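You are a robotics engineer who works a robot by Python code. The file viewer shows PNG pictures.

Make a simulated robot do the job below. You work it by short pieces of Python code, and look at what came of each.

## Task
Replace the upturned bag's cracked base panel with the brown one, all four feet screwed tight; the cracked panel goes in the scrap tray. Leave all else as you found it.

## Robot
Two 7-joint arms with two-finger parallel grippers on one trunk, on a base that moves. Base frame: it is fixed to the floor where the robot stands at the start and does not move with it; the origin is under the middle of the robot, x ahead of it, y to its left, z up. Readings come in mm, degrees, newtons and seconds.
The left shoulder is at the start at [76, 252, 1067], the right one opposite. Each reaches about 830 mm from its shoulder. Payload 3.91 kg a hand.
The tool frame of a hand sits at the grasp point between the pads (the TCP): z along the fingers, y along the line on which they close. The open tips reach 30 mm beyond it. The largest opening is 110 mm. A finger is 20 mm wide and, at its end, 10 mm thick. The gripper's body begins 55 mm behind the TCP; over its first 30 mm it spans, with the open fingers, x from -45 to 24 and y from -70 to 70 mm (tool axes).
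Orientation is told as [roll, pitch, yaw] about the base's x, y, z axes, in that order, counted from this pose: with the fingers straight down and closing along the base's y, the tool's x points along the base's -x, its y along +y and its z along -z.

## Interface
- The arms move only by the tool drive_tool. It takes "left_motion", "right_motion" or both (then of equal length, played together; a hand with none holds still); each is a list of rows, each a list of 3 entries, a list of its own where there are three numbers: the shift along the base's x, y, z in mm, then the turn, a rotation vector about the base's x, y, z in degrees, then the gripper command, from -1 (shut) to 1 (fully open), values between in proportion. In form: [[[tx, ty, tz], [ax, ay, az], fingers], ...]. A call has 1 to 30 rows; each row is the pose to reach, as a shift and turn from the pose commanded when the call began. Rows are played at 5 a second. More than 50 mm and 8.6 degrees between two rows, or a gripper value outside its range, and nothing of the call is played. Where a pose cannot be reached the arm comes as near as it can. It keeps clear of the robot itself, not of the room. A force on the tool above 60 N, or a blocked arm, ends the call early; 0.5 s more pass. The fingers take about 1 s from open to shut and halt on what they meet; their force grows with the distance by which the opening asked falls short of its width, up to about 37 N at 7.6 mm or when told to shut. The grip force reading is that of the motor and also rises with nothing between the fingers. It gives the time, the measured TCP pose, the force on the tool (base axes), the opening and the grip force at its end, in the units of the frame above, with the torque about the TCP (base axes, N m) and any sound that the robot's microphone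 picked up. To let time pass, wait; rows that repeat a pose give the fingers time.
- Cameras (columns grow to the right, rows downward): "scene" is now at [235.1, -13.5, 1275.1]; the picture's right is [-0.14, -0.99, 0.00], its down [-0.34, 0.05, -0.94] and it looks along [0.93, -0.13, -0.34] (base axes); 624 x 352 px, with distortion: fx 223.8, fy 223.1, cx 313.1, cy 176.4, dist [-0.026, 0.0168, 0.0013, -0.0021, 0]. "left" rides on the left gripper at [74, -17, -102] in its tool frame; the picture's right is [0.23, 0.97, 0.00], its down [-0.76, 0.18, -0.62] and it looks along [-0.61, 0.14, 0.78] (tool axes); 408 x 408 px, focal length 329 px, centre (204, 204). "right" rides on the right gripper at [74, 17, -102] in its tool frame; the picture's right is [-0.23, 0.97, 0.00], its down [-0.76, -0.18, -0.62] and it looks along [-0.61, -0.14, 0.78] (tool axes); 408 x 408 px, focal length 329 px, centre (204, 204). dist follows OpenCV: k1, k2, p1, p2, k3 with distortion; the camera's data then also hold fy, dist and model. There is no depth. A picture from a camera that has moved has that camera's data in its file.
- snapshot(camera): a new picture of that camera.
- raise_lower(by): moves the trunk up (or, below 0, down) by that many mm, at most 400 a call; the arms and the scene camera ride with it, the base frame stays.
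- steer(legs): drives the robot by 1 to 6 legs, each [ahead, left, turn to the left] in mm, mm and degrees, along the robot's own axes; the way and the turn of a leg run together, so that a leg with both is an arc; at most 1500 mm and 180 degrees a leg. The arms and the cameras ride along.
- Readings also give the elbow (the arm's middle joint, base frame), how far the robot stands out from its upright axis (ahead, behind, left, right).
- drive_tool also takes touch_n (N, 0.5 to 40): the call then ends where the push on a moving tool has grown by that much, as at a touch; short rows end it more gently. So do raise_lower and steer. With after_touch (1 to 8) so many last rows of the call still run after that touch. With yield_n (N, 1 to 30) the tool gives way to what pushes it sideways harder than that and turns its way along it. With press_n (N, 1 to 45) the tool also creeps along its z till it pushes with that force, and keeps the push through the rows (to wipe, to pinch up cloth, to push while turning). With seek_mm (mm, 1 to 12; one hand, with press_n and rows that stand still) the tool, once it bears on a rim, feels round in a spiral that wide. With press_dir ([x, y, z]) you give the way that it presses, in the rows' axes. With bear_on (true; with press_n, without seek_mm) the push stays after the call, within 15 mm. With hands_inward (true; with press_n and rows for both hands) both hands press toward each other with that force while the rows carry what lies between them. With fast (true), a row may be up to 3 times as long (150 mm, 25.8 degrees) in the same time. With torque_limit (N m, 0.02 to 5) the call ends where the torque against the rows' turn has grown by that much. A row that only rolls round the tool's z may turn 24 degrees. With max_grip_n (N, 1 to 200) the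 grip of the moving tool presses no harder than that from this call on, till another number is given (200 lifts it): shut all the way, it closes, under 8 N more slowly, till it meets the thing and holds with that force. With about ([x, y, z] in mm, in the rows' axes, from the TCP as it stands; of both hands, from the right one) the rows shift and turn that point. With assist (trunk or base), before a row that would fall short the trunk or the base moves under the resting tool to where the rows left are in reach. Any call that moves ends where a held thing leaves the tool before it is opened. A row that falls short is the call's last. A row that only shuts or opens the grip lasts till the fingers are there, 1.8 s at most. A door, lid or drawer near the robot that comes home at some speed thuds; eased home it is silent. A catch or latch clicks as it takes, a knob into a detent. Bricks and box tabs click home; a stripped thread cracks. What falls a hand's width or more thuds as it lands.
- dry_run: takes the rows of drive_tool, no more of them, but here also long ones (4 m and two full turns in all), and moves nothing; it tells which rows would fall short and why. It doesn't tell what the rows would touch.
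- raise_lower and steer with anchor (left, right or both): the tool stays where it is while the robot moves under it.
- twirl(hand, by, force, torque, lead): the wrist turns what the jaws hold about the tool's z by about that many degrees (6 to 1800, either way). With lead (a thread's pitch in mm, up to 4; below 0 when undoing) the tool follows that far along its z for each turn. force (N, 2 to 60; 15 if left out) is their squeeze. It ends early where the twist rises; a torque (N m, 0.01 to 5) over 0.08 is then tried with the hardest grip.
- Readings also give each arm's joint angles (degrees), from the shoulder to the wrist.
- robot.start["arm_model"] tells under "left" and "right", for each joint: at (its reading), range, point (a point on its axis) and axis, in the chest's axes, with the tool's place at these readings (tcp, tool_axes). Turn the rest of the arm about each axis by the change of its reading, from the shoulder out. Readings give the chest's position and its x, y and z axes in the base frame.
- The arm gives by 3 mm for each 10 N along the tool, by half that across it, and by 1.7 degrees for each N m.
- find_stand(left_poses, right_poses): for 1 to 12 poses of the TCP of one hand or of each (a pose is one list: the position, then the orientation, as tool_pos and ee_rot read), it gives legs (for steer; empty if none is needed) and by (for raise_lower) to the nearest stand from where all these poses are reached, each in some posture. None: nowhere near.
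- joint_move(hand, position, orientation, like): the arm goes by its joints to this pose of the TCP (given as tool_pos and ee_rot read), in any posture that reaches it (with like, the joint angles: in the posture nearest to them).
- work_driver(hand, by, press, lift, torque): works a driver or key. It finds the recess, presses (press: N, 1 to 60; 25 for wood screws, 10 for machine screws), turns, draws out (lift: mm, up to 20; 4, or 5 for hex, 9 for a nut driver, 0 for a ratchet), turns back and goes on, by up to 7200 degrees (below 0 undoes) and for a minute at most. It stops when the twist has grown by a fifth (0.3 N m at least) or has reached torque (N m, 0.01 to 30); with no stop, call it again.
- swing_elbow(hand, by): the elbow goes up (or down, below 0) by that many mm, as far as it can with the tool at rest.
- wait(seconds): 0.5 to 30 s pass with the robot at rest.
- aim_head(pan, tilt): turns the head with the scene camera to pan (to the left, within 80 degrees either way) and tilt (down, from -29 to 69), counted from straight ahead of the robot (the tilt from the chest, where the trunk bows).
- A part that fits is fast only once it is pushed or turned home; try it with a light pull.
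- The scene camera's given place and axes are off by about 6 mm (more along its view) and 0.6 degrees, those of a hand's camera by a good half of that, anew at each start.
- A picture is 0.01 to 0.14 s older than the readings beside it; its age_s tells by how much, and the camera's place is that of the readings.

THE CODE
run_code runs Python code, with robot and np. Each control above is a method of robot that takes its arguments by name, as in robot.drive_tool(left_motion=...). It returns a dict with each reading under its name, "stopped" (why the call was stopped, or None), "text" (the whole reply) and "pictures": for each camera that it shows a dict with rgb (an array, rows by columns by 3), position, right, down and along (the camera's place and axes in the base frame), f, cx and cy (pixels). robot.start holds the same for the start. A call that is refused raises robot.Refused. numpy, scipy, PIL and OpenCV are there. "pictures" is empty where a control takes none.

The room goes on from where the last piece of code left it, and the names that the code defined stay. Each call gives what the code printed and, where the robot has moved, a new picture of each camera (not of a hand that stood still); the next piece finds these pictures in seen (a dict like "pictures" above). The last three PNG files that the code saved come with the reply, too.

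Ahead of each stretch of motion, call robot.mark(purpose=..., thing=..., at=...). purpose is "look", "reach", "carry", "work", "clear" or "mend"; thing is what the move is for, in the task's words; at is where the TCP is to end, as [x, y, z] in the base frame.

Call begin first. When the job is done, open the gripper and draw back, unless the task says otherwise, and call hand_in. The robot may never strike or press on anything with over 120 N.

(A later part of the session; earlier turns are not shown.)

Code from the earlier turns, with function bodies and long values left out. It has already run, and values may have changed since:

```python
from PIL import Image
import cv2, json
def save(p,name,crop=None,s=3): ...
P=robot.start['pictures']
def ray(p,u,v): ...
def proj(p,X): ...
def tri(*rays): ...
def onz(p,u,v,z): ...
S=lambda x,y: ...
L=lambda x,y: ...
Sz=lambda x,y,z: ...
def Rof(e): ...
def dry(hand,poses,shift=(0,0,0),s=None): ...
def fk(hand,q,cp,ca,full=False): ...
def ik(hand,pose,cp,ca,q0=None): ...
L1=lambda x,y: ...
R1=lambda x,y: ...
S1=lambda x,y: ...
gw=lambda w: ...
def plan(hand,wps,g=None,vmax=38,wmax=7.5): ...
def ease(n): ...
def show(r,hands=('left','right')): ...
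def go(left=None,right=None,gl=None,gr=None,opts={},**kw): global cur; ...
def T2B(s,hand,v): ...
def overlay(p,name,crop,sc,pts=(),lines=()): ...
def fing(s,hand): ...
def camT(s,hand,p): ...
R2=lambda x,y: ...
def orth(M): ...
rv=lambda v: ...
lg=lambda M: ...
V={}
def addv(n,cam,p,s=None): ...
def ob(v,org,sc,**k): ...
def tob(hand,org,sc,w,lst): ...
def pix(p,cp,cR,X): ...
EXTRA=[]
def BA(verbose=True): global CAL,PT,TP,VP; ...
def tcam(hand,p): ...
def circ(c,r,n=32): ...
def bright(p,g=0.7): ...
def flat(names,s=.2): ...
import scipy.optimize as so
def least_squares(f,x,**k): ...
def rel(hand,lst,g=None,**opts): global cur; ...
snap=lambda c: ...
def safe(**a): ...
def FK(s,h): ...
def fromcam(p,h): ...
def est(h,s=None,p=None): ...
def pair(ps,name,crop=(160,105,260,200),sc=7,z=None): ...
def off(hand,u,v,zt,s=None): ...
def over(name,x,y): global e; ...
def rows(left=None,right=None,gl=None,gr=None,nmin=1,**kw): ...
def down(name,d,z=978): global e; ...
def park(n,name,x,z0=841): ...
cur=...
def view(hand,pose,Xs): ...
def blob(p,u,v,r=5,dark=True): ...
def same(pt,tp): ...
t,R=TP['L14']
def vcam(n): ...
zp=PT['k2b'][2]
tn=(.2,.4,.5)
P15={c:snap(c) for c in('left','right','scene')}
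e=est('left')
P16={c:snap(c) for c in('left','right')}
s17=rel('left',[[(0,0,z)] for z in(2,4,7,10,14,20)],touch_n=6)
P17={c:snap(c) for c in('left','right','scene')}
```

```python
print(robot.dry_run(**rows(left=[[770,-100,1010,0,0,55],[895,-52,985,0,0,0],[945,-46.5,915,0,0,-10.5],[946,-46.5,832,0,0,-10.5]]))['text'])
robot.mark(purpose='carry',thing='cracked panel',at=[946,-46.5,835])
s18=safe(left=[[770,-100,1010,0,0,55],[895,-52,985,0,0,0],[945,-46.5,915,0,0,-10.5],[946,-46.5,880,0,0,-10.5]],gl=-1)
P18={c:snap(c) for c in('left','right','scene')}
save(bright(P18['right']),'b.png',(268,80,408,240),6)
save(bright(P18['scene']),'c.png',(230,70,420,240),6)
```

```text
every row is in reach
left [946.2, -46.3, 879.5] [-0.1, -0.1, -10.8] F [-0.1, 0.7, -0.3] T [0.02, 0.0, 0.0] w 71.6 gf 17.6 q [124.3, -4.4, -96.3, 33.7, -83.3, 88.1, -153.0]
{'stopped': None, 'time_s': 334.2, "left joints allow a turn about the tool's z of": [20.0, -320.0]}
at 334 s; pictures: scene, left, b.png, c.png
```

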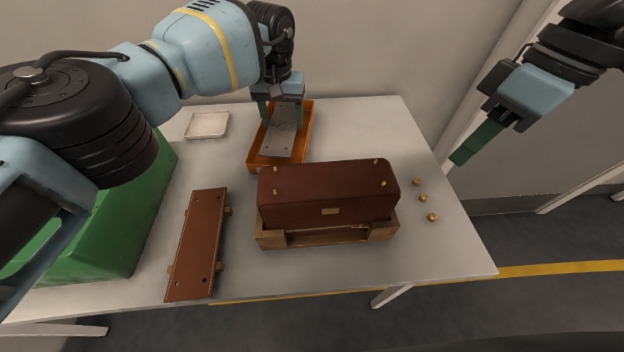

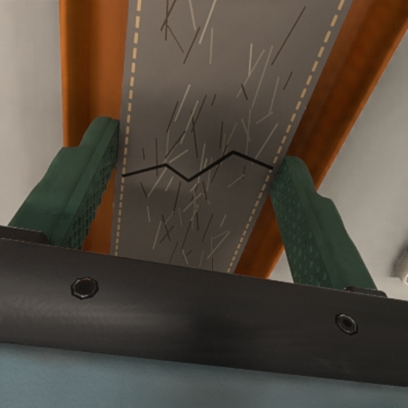

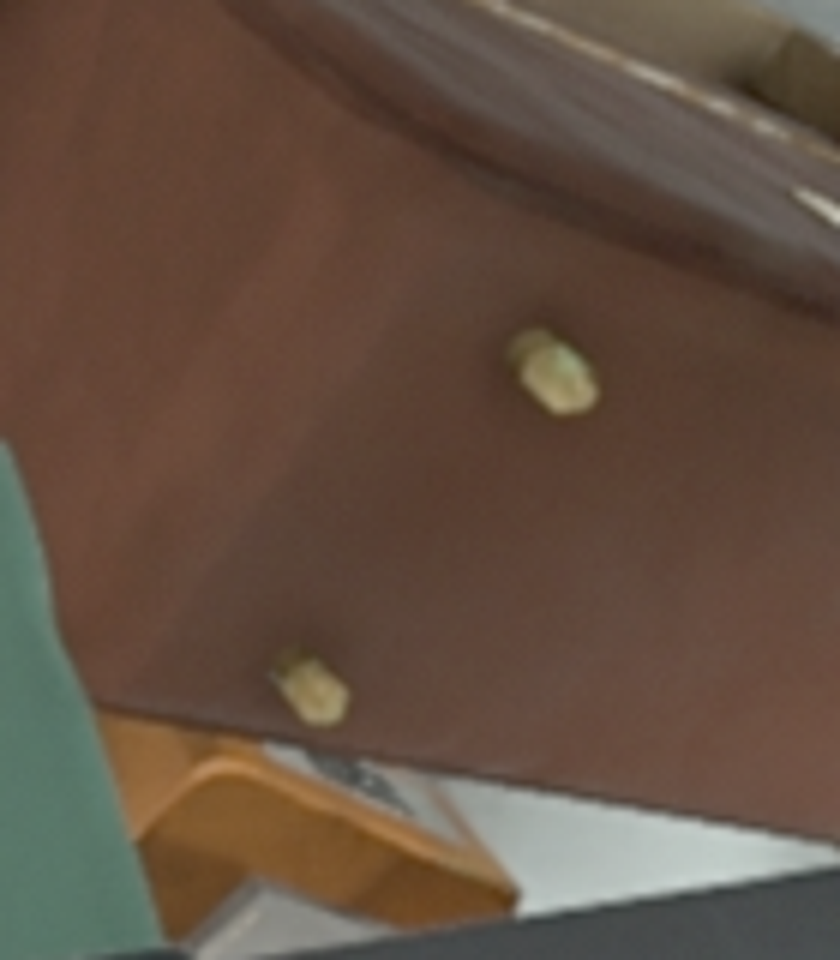

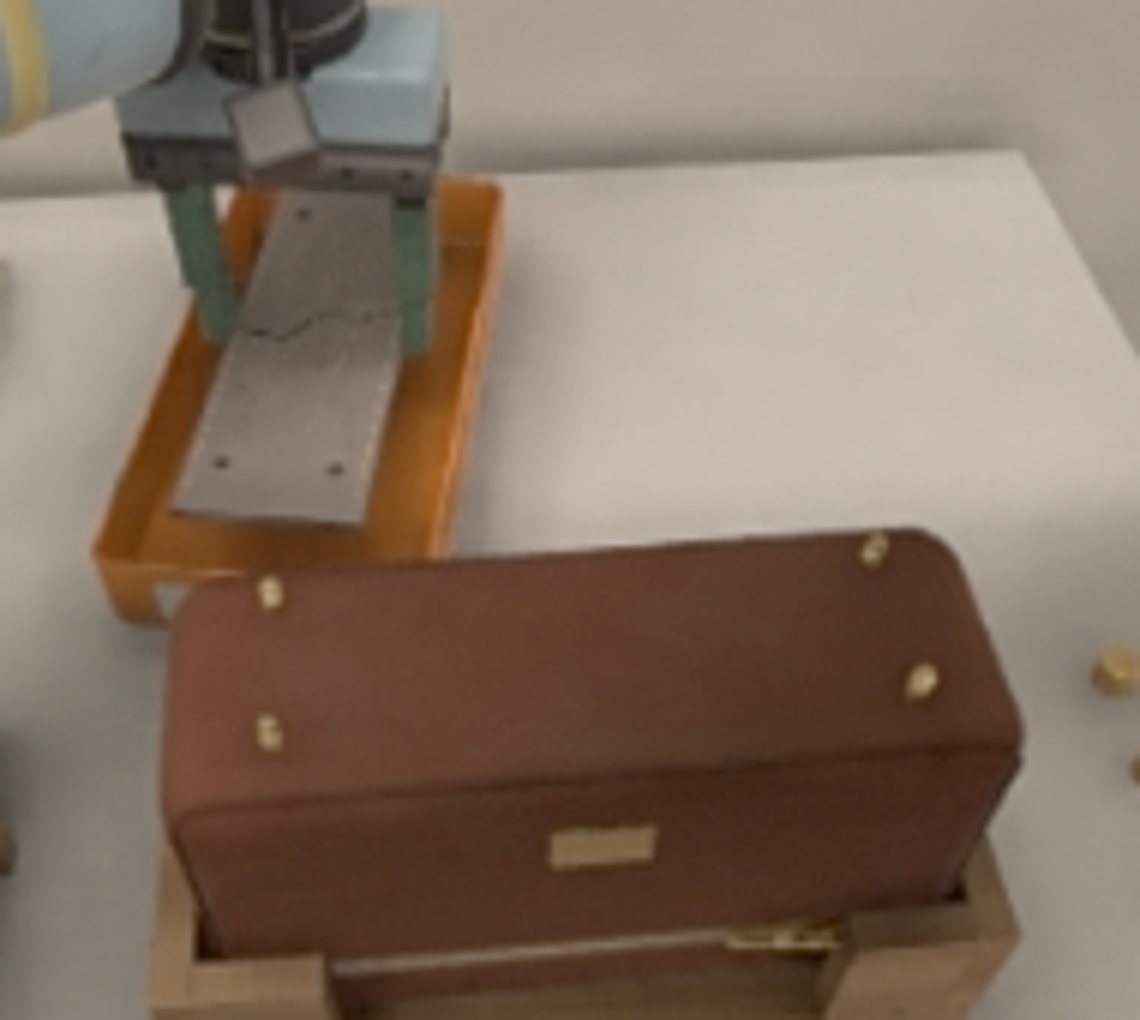

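```python
rel('left',[[(0,0,-z)] for z in(10,26,38)])
r=rel('left',[[(0,0,-z)] for z in np.arange(2,17,1.5)],touch_n=3)
assert r['stopped']
robot.mark(purpose='clear',thing='cracked panel',at=[946,-46.5,900])
rel('left',[[(0,0,0)]],g=gw(81))
robot.mark(purpose='reach',thing='brown panel',at=[679,107.4,885])
s19=safe(left=[[944,-46,895,0,0,-10.5],[890,40,985,0,0,-6],[740,108,985,0,0,0],[682,107.5,930,0,0,2],[679,107.4,885,0,0,2]])
P19={c:snap(c) for c in('left','right','scene')};e=est('left');print(e)
overlay(bright(tcam('left',P19['left'])),'a.png',(0,0,408,300),3,lines=[[(x,y,e[2]-824.6) for x,y in[(60,36),(-105,36),(-105,-36),(60,-36)]]]+[circ((-80,y,e[2]-824.6),3.3) for y in(22,-22)])
```

```text
left [945.8, -46.9, 840.3] [-0.1, -0.1, -10.8] F [-1.2, 0.5, -0.9] T [0.0, -0.02, 0.03] w 71.6 gf 17.8 q [120.9, -4.6, -97.2, 33.4, -84.6, 85.0, -153.1]
{'stopped': None, 'time_s': 335.5, "left joints allow a turn about the tool's z of": [10.0, -320.0]}
left [946.9, -47.8, 835.1] [-0.1, -0.2, -10.7] F [0.4, 0.3, 0.8] T [-0.02, -0.12, -0.05] w 71.6 gf 17.2 q [120.2, -5.4, -97.4, 31.7, -84.8, 84.4, -154.0]
{'stopped': "stopped in row 7 (left hand): the force on the tool changed by as much as was asked; the commanded pose now lies on the row's line, as far along as the tool got", 'time_s': 337.3, "left joints allow a turn about the tool's z of": [10.0, -320.0], 'stopped in row 7 (left hand)': "the force on the tool changed by as much as was asked; the commanded pose now lies on the row's line, as far along as the tool got"}
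left [946.9, -49.1, 834.5] [-0.2, 0.2, -10.7] F [0.2, 0.4, 0.3] T [0.0, 0.0, -0.01] w 81.3 gf 0.1 q [120.1, -5.9, -97.3, 30.5, -84.6, 84.9, -154.6]
{'stopped': None, 'time_s': 337.8, "left joints allow a turn about the tool's z of": [10.0, -320.0]}
left [679.4, 109.3, 885.9] [0.1, 0.0, 1.9] F [-0.4, -0.1, -0.5] T [0.01, 0.0, 0.02] w 81.3 gf 0.0 q [130.6, 49.0, -97.6, 128.9, -86.4, 85.7, -98.8]
{'stopped': None, 'time_s': 341.2, "left joints allow a turn about the tool's z of": [70.0, -270.0]}
est [[679.4, 109.3, 885.9], [680.5, 109.1, 885.7], [680.3, 109.1, 885.7]]
[680.2 109.2 885.7]
at 341 s; pictures: scene, left, a.png
```

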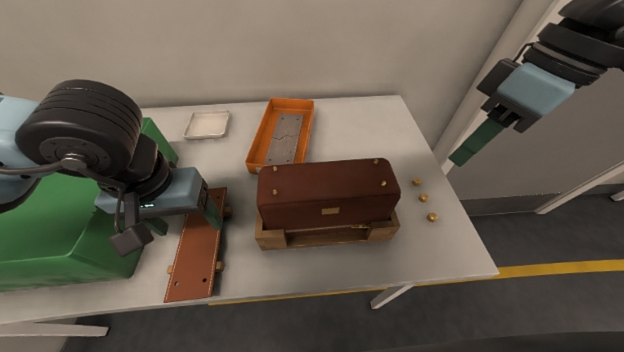

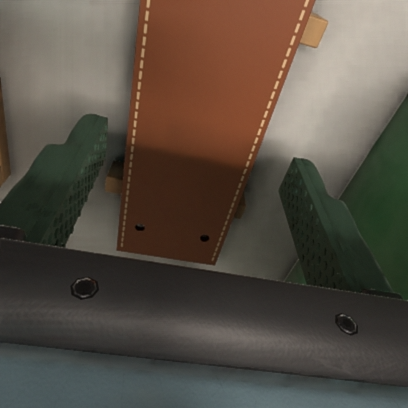

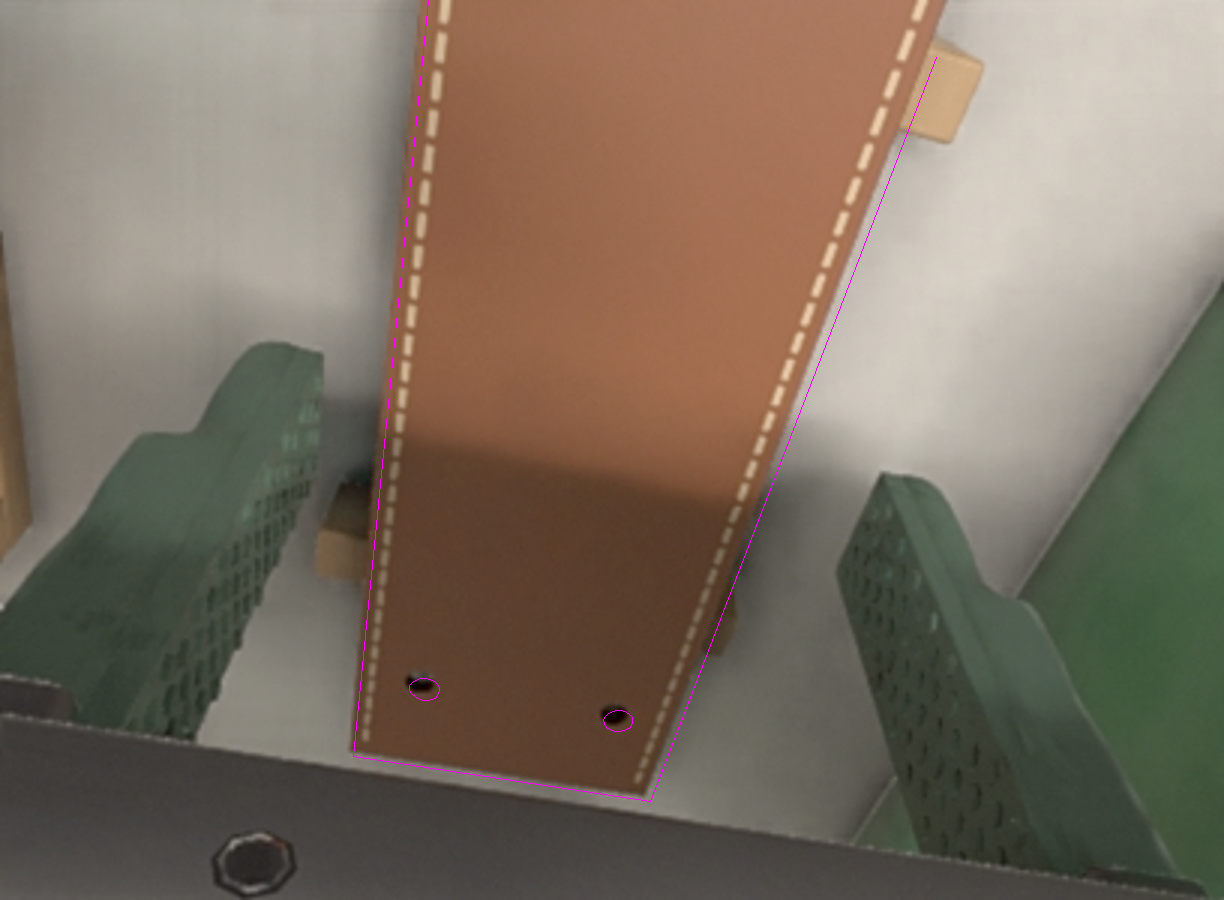

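```python
zt=e[2]-824.6
d=(off('left',420/3,684/3,zt)+off('left',614/3,715/3,zt))/2-Rof(cur['left_ee_rot'])@[-80,0,zt];print(d)
robot.mark(purpose='reach',thing='brown panel',at=[679,107.8,851.3])
rel('left',[[(-1.2,-1.2,-z)] for z in(9,22,30,34.3)])
e=est('left');print(e);Pa=snap('left')
s20=rel('left',[[(0,0,0)]],g=-1,max_grip_n=20)
P20={c:snap(c) for c in('left','right','scene')}
overlay(bright(tcam('left',P20['left'])),'a.png',(70,0,370,290),4,lines=[[(60,k*36,26.8),(-70,k*36,26.8)] for k in(1,-1)])
overlay(bright(tcam('left',P16['left'])),'b.png',(70,0,370,290),4,lines=[[(60,k*36,26.8),(-70,k*36,26.8)] for k in(1,-1)])
```

```text
[-1.4 -1.2 -0. ]
left [678.6, 107.6, 850.5] [0.1, 0.0, 1.9] F [0.4, 0.6, 0.0] T [-0.02, 0.01, -0.03] w 81.3 gf 0.0 q [126.4, 48.6, -99.8, 129.1, -92.0, 83.2, -97.9]
{'stopped': None, 'time_s': 342.3, "left joints allow a turn about the tool's z of": [70.0, -270.0]}
est [[678.6, 107.6, 850.5], [678.7, 107.6, 850.8], [677.4, 107.4, 851.4]]
[678.4 107.6 850.9]
left [678.5, 107.7, 850.6] [0.1, -0.1, 1.9] F [0.0, -0.8, 0.1] T [0.0, -0.02, -0.01] w 71.3 gf 18.6 q [126.4, 48.6, -99.8, 129.1, -92.0, 83.2, -97.9]
{'stopped': None, 'time_s': 343.3, "left joints allow a turn about the tool's z of": [70.0, -270.0]}
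at 343 s; pictures: scene, left, a.png, b.png
```

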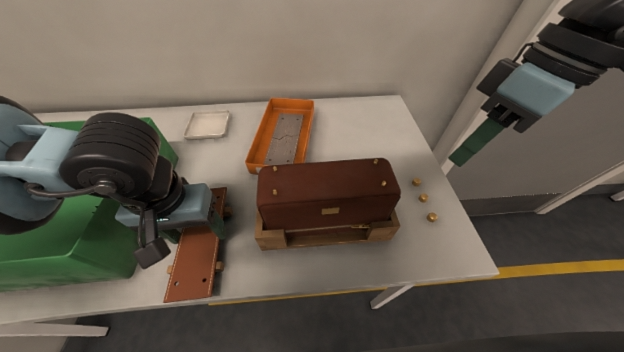

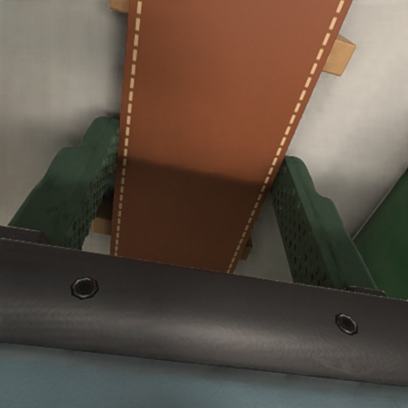

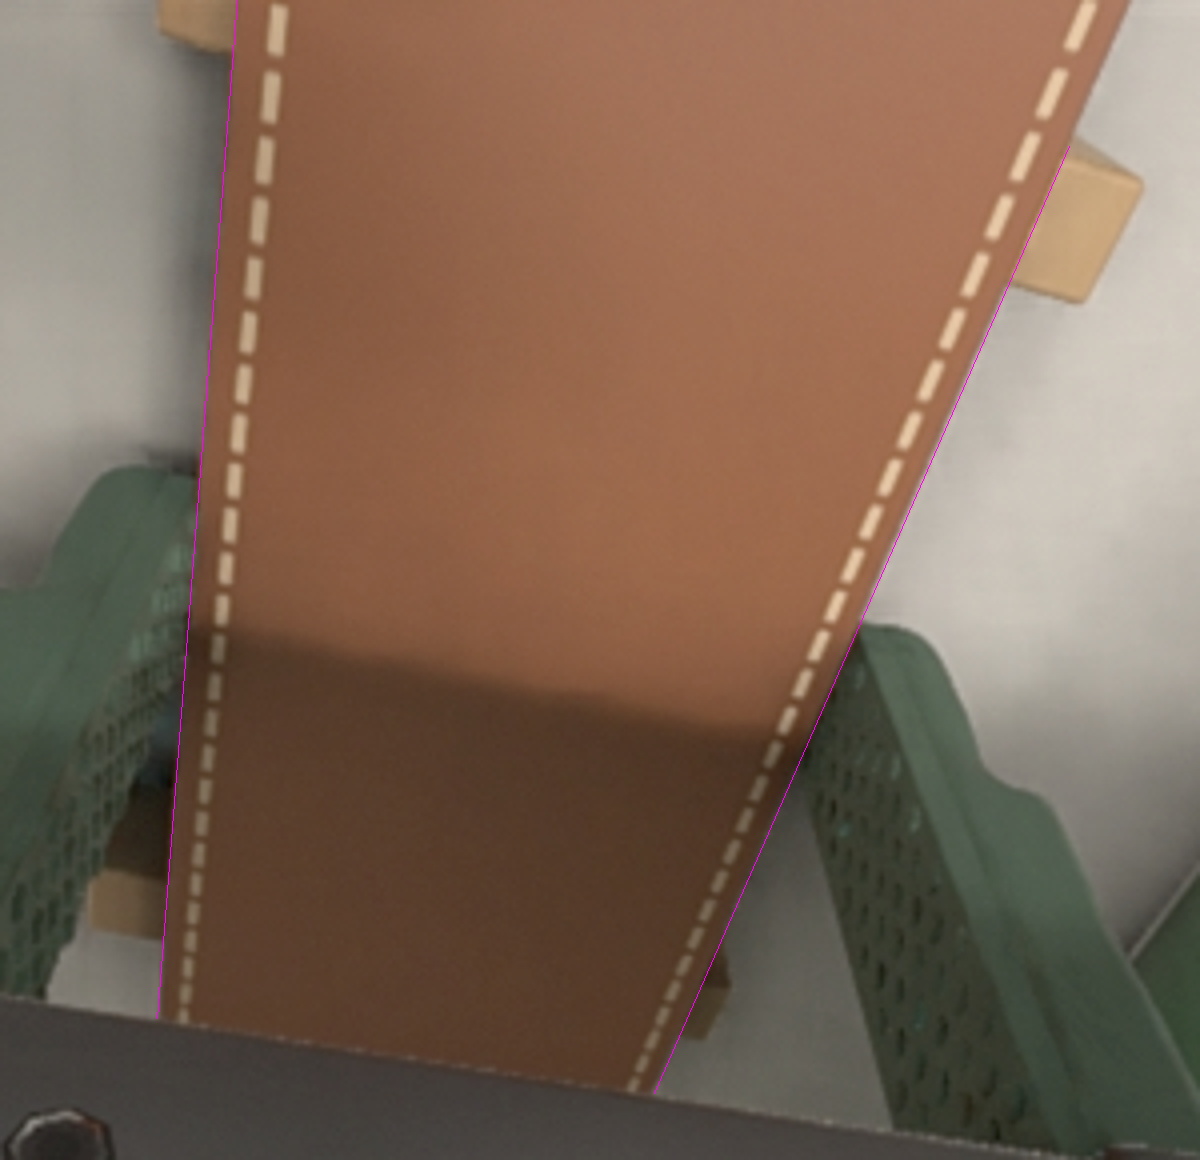

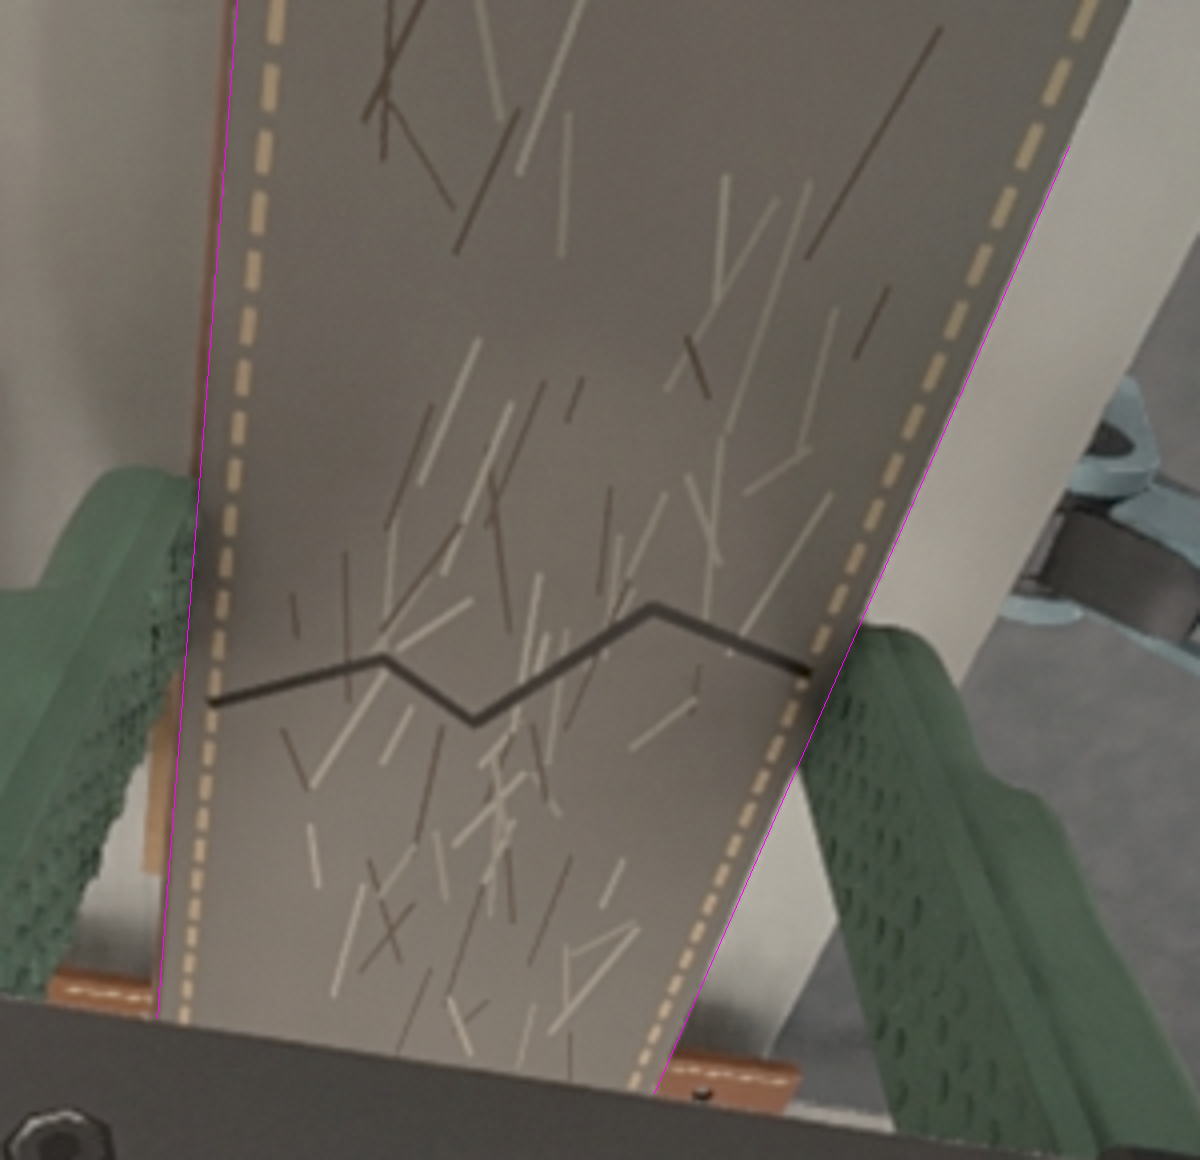

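```python
robot.mark(purpose='carry',thing='brown panel',at=[703,-125.3,992.5])
s21=safe(left=[[679,108,900,0,0,2],[685,90,995,0,0,22],[700,-90,1010,0,0,80],[703,-125.3,1002,0.1,-0.1,90.6],[703,-125.3,992.5,0.1,-0.1,90.6]],gl=-1)
P21={c:snap(c) for c in('left','right','scene')};e=est('left');print(e,est('left',s17,P17['left']))
def side(ps,name,crop,sc,vert=False):
    ims=[np.array(Image.fromarray(bright(p)['rgb'][crop[1]:crop[3],crop[0]:crop[2]]).resize(((crop[2]-crop[0])*sc,(crop[3]-crop[1])*sc),Image.BICUBIC)) for p in ps]
    Image.fromarray(np.vstack(ims) if vert else np.hstack(ims)).save(name)
side([P17['right'],P21['right']],'a.png',(268,80,408,240),5)
side([P17['scene'],P21['scene']],'b.png',(240,135,420,215),6,True)
side([P17['left'],P21['left']],'c.png',(0,0,408,300),2)
```

```text
left [701.8, -124.4, 992.8] [0.2, -0.3, 90.8] F [-0.7, 0.1, -1.2] T [-0.01, 0.01, -0.03] w 71.3 gf 17.9 q [148.2, 6.2, -97.9, 96.3, -64.2, 83.0, -2.7]
{'stopped': None, 'time_s': 347.6, "left joints allow a turn about the tool's z of": [170.0, -150.0]}
est [[701.8, -124.4, 992.8], [703.0, -123.8, 992.7], [701.2, -123.6, 992.3]]
est [[702.7, -124.9, 992.5], [703.9, -125.6, 992.3], [702.9, -124.9, 992.5]]
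[ 702.3 -123.9  992.6] [ 703.3 -125.3  992.4]
at 348 s; pictures: scene, left, a.png, b.png, c.png
```

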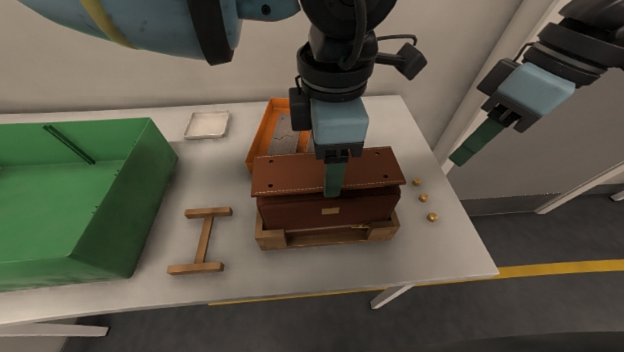

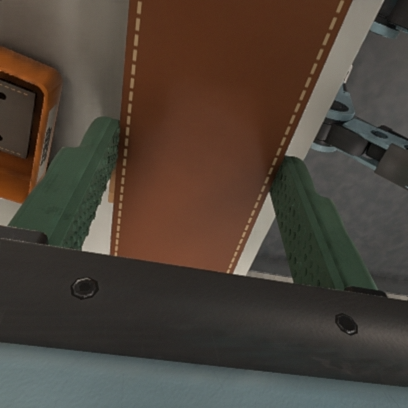

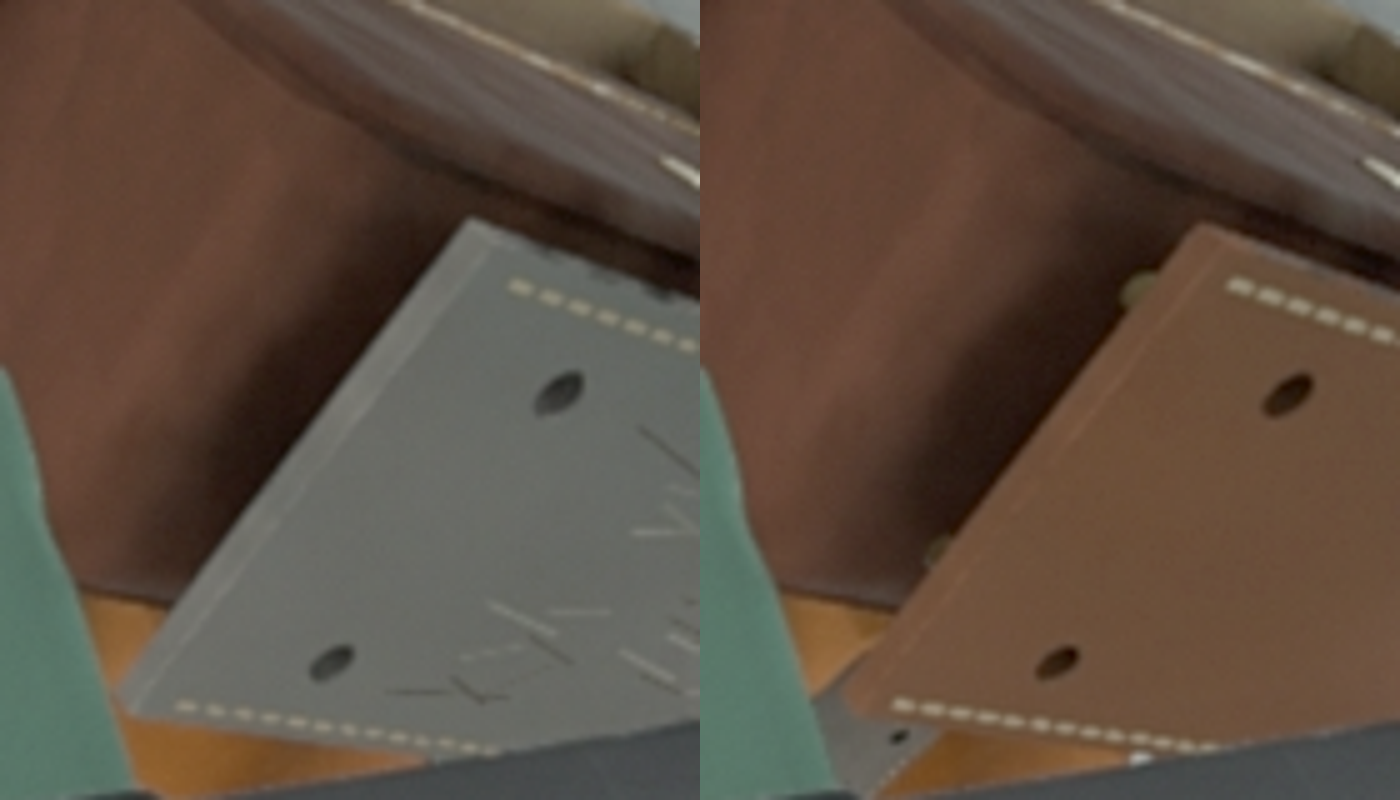

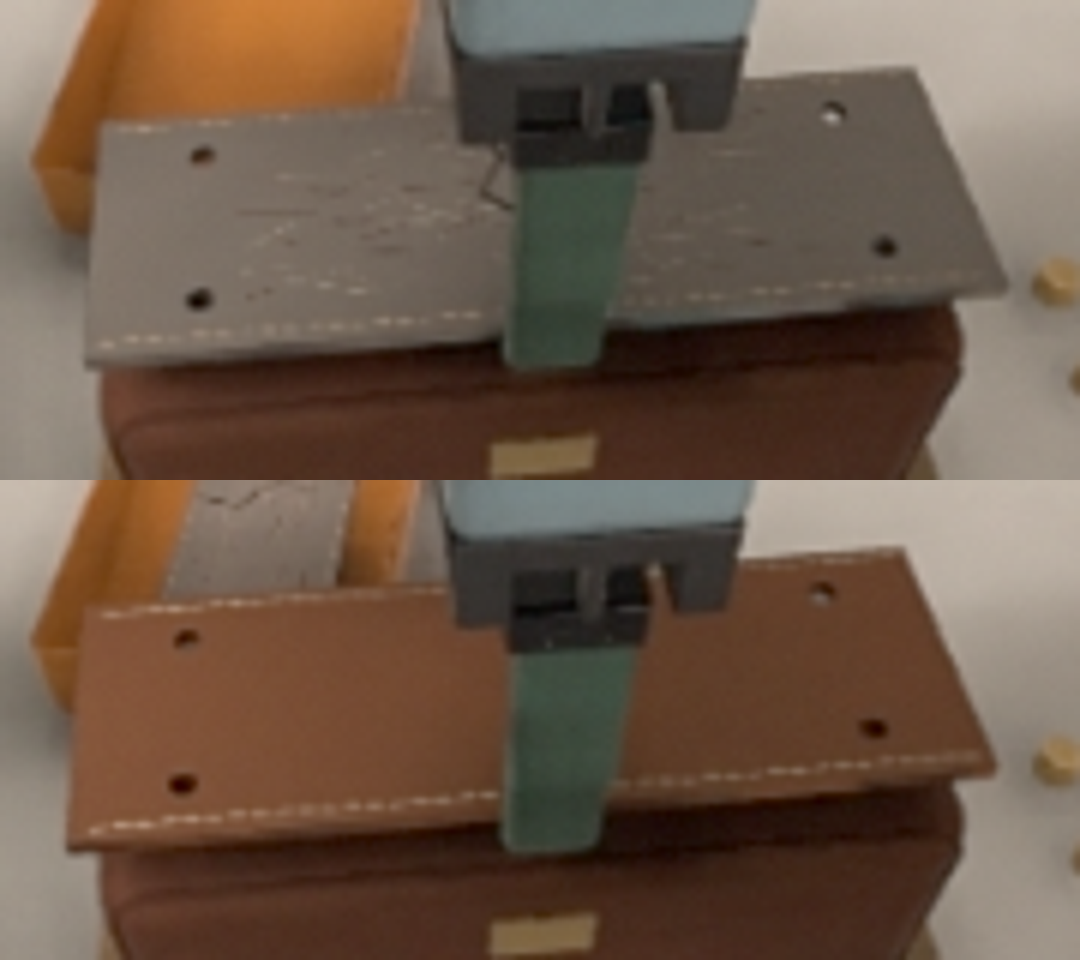

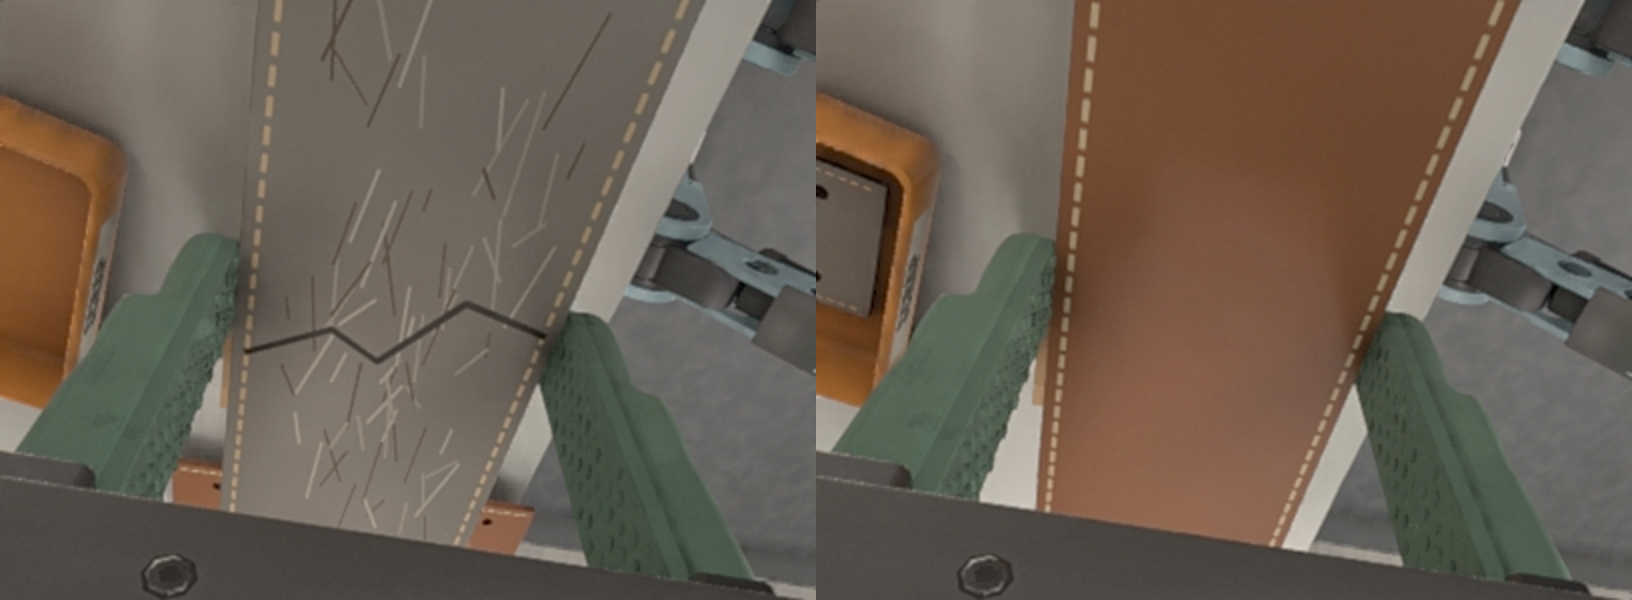

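```python
def tiles(items,name,r=8,sc=16,ncol=6):
    T=[];org=[]
    for p,(u,v) in items:
        u0,v0=int(round(u))-r,int(round(v))-r;org.append((u0,v0))
        im=np.array(Image.fromarray(bright(p)['rgb'][v0:v0+2*r,u0:u0+2*r]).resize((2*r*sc,2*r*sc),Image.BICUBIC))
        c=(int((u-u0)*sc),int((v-v0)*sc));cv2.drawMarker(im,c,(0,255,255),cv2.MARKER_CROSS,12,1);im[0]=255;im[:,0]=255;T.append(im)
    while len(T)%ncol:T.append(0*T[0])
    Image.fromarray(np.vstack([np.hstack(T[i:i+ncol]) for i in range(0,len(T),ncol)])).save(name);return org
# order: scene nl, fl, nr, fr ; right nr, fr
H={'stud':(P18,[(230+270/6,70+726/6),(230+270/6,70+586/6),(230+925/6,70+674/6),(230+876/6,70+543/6),(268+576/6,80+396/6),(268+329/6,80+708/6)]),
   'old':(P17,[(240+199/6,135+299/6),(240+202/6,135+156/6),(240+885/6,135+247/6),(240+833/6,135+112/6),(268+559/5,80+393/5),(268+332/5,80+663/5)]),
   'new':(P21,[(240+182/6,135+304/6),(240+186/6,135+159/6),(240+874/6,135+249/6),(240+822/6,135+113/6),(268+588/5,80+395/5),(268+357/5,80+663/5)])}
cams=['scene']*4+['right']*2
tiles([(p[c],uv) for p,l in H.values() for c,uv in zip(cams,l)],'a.png',sc=15)
def shift(a,b,box):
    f=lambda p:cv2.GaussianBlur(p['rgb'].mean(2).astype(np.float32),(0,0),.8)[box[1]:box[3],box[0]:box[2]]
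    return cv2.findTransformECC(f(a),f(b),np.eye(2,3,dtype=np.float32),cv2.MOTION_TRANSLATION,(3,100,1e-6),None,1)[1][:,2]
with np.printoptions(precision=2):
  for Q in(P16,P17,P18,P19):
    print(shift(Q['scene'],P21['scene'],(250,203,410,255)),shift(Q['right'],P21['right'],(215,0,400,85)))
```

```text
Traceback (most recent call last):
  File "code47", line 21, in <module>
    print(shift(Q['scene'],P21['scene'],(250,203,410,255)),shift(Q['right'],P21['right'],(215,0,400,85)))
                ~^^^^^^^^^
KeyError: 'scene'
at 348 s; pictures: a.png
```

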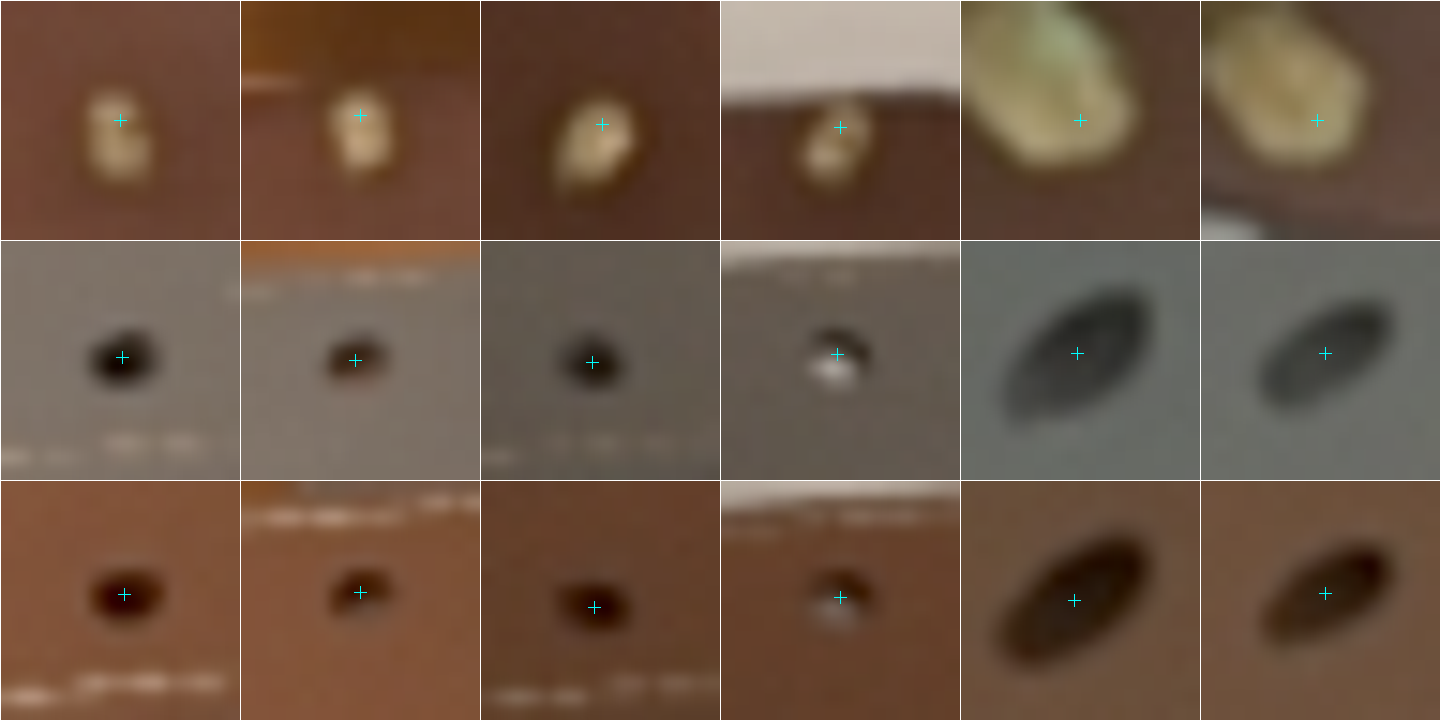

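```python
with np.printoptions(precision=2):
  for Q in(P15,P17,P18,P19):
    print(shift(Q['scene'],P21['scene'],(250,203,410,255)),shift(Q['right'],P21['right'],(215,0,400,85)))
H['stud'][1][4]=(H['stud'][1][4][0]-.2,H['stud'][1][4][1]-.1);H['stud'][1][5]=(H['stud'][1][5][0]-.4,H['stud'][1][5][1]-.3)
ps=P21['scene'];Rs=orth(np.c_[ps['right'],ps['down'],ps['along']])
SC=(ps['position']+Rs@CAL['scene'][0],Rs@rv(CAL['scene'][1]));RC=VP['R14']
M=np.array([[-22,80,0],[22,80,0],[-22,-80,0],[22,-80,0],[-22,-80,0],[22,-80,0.]])
def fitall(H,pri):
    ks=list(H)
    def f(x):
        C={'scene':(SC[0]+x[:3],rv(x[3:6])@SC[1]),'right':(RC[0]+x[6:9],rv(x[9:12])@RC[1])}
        res=[x[:3]/1.5,x[3:6]/.2,x[6:9]/.8,x[9:12]/.15]
        for i,k in enumerate(ks):
            q=x[12+6*i:18+6*i];X=M@rv(q[3:]).T+q[:3]
            for j,(c,uv) in enumerate(zip(cams,H[k][1])):
                if uv is not None: res.append((pix(P[c],*C[c],X[j])-uv)/(.3 if k=='stud' else .15))
            res.append([(q[2]-pri[k][0])/pri[k][1],q[3]/pri[k][2],q[4]/pri[k][2]])
        return np.concatenate(res)
    r=so.least_squares(f,np.r_[np.zeros(12),np.tile([703,-125,960,0,0,0],len(ks))])
    with np.printoptions(precision=2):
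        print(r.x[:12],'rms',np.sqrt(np.mean(r.fun**2)))
        for i,k in enumerate(ks):print(k,r.x[12+6*i:18+6*i])
    return r
pri=dict(stud=(949,.7,.1),old=(965.3,.5,.3),new=(965.8,.7,.5))
_=fitall(H,pri)
side([P20['left'],P21['left']],'c.png',(100,0,360,280),3)
```

```text
[ 0.04 -0.06] [-0.01  0.07]
[ 0.02 -0.1 ] [-0.02  0.02]
[ 0.26 -0.02] [-0.   -0.07]
[-0.02  0.01] [ 0.03 -0.18]
[ 1.02 -0.49 -1.01 -0.   -0.13 -0.04 -0.29  0.14 -0.38 -0.05  0.04  0.06] rms 0.6018038856289598
stud [ 703.61 -126.48  949.36   -0.03    0.03    0.74]
old [ 703.02 -127.    965.2     0.09   -0.09    0.73]
new [ 701.56 -123.6   966.15    0.26    0.23    0.98]
at 348 s; pictures: c.png
```

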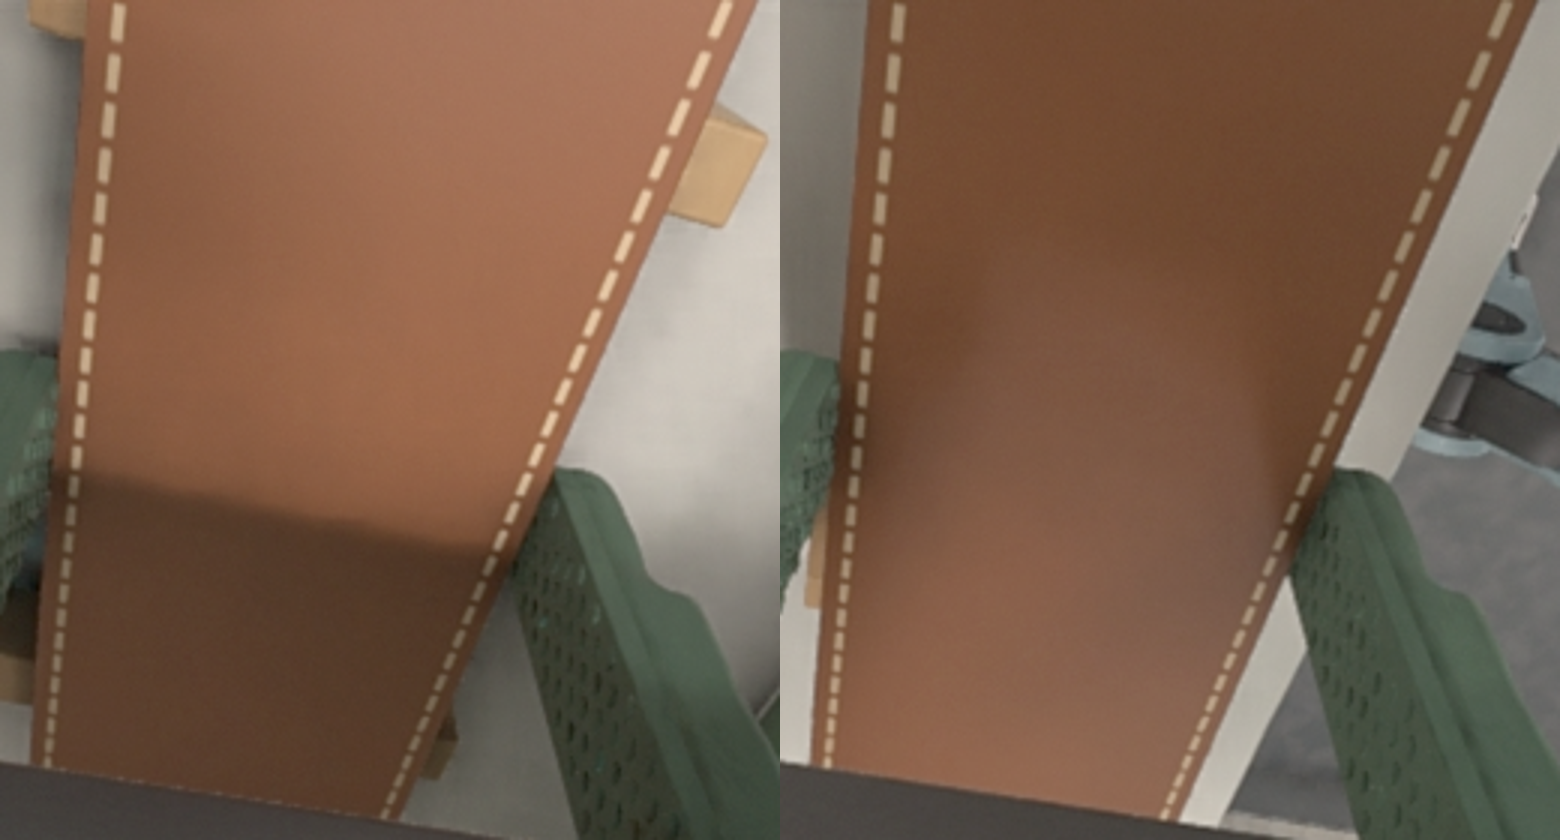

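```python
robot.mark(purpose='carry',thing='brown panel',at=[704,-126.8,972])
tn=(-.2,0,-.24)
s22=rel('left',[[(1.2,-2,-4),tn],[(1.7,-2.8,-8),tn],[(1.7,-2.8,-10),tn]])
P22={c:snap(c) for c in('left','right','scene')};e=est('left');print(e)
x=_.x;CC={'scene':(SC[0]+x[:3],rv(x[3:6])@SC[1]),'right':(RC[0]+x[6:9],rv(x[9:12])@RC[1])}
def holes(Q,z):
    X=M@rv([0,0,.74]).T+[703.5,-126.5,z];out=[]
    for j,c in enumerate(cams):
        uv=pix(P[c],*CC[c],X[j]);out.append(blob(Q[c],*uv,r=4 if c=='scene' else 9))
    return out
h=holes(P22,956);print(h)
tiles([(P22[c],uv) for c,uv in zip(cams,h)],'a.png',sc=15)
```

```text
left [703.9, -127.4, 983.2] [0.3, -0.2, 90.4] F [-0.1, -0.5, -0.9] T [0.01, 0.0, 0.01] w 71.3 gf 18.2 q [147.3, 5.6, -98.5, 96.1, -65.2, 82.3, -3.0]
{'stopped': None, 'time_s': 348.6, "left joints allow a turn about the tool's z of": [170.0, -160.0]}
est [[703.9, -127.4, 983.2], [704.8, -126.8, 983.2], [702.8, -127.4, 982.8]]
[ 704.1 -127.1  983.1]
[(np.float64(273.45729691236795), np.float64(188.257312411005)), (np.float64(274.02678127754706), np.float64(164.54317924787014)), (np.float64(385.62486376346595), np.float64(179.7112311446952)), (np.float64(377.3541847502617), np.float64(157.3946403996251)), (np.float64(371.4887087013568), np.float64(150.44263259108783)), (np.float64(327.74685624459005), np.float64(203.52897160515928))]
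at 349 s; pictures: scene, left, a.png
```

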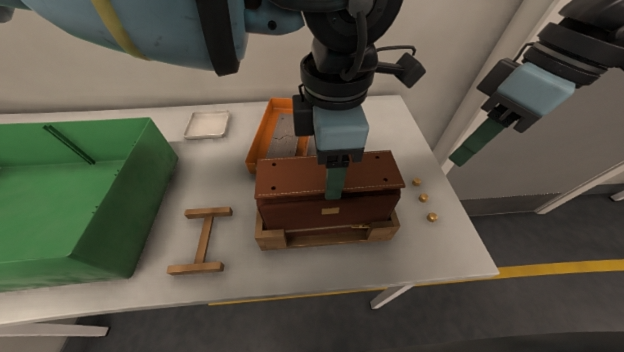

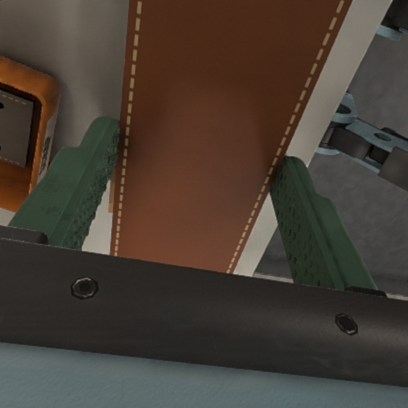

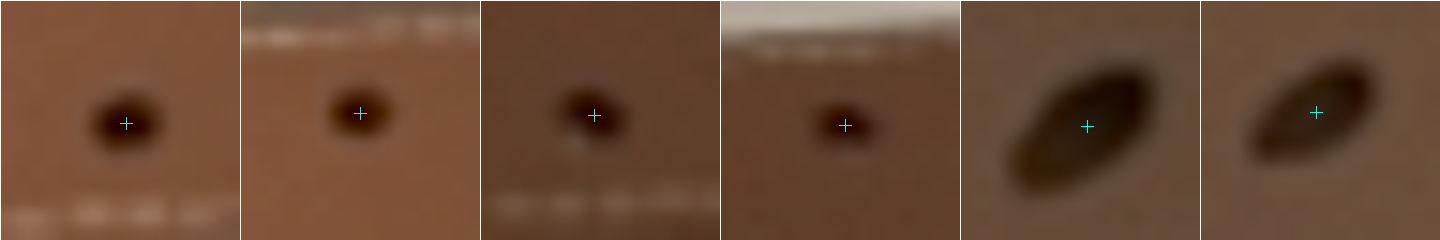

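```python
h[2]=(h[2][0]-.1,h[2][1]+.15);h[3]=(h[3][0],h[3][1]+.1)
H['n2']=(P22,h);pri['n2']=(956.4,.7,.5)
_=fitall(H,pri)
with np.printoptions(precision=2): print(shift(P22['scene'],P21['scene'],(250,203,410,255)),shift(P22['right'],P21['right'],(215,0,400,85)))
```

```text
[ 1.05 -0.56 -1.11 -0.01 -0.12 -0.05 -0.3   0.16 -0.44 -0.05  0.03  0.07] rms 0.5713370312140905
stud [ 703.53 -126.6   949.41   -0.03    0.03    0.76]
old [ 702.98 -127.11  965.2     0.05   -0.09    0.72]
new [ 701.52 -123.71  966.13    0.21    0.22    0.96]
n2 [ 703.15 -126.55  956.44    0.16    0.15    0.51]
[ 0.   -0.01] [-0.09 -0.03]
at 349 s; pictures: none, as the robot has not moved
```

```python
tn=(0,0,.15)
s23=rel('left',[[(.1,0,-z),tn] for z in np.arange(1,16,1.)],touch_n=3)
P23={c:snap(c) for c in('left','right','scene')};e=est('left');print(e)
side([P15['right'],P23['right']],'a.png',(268,80,408,240),5)
side([P15['scene'],P23['scene']],'b.png',(240,135,420,215),6,True)
```

```text
left [704.2, -127.9, 972.9] [0.2, -0.1, 90.4] F [-0.3, 1.1, 0.1] T [-0.08, -0.03, 0.01] w 71.3 gf 17.9 q [146.3, 5.5, -99.2, 96.6, -66.3, 81.3, -2.6]
{'stopped': "stopped in row 13 (left hand): the force on the tool changed by as much as was asked; the commanded pose now lies on the row's line, as far along as the tool got", 'time_s': 351.8, "left joints allow a turn about the tool's z of": [170.0, -170.0], 'stopped in row 13 (left hand)': "the force on the tool changed by as much as was asked; the commanded pose now lies on the row's line, as far along as the tool got"}
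est [[704.2, -127.9, 972.9], [705.2, -127.2, 972.1], [704.2, -128.0, 972.6]]
[ 704.7 -127.6  972.4]
at 352 s; pictures: scene, left, a.png, b.png
```

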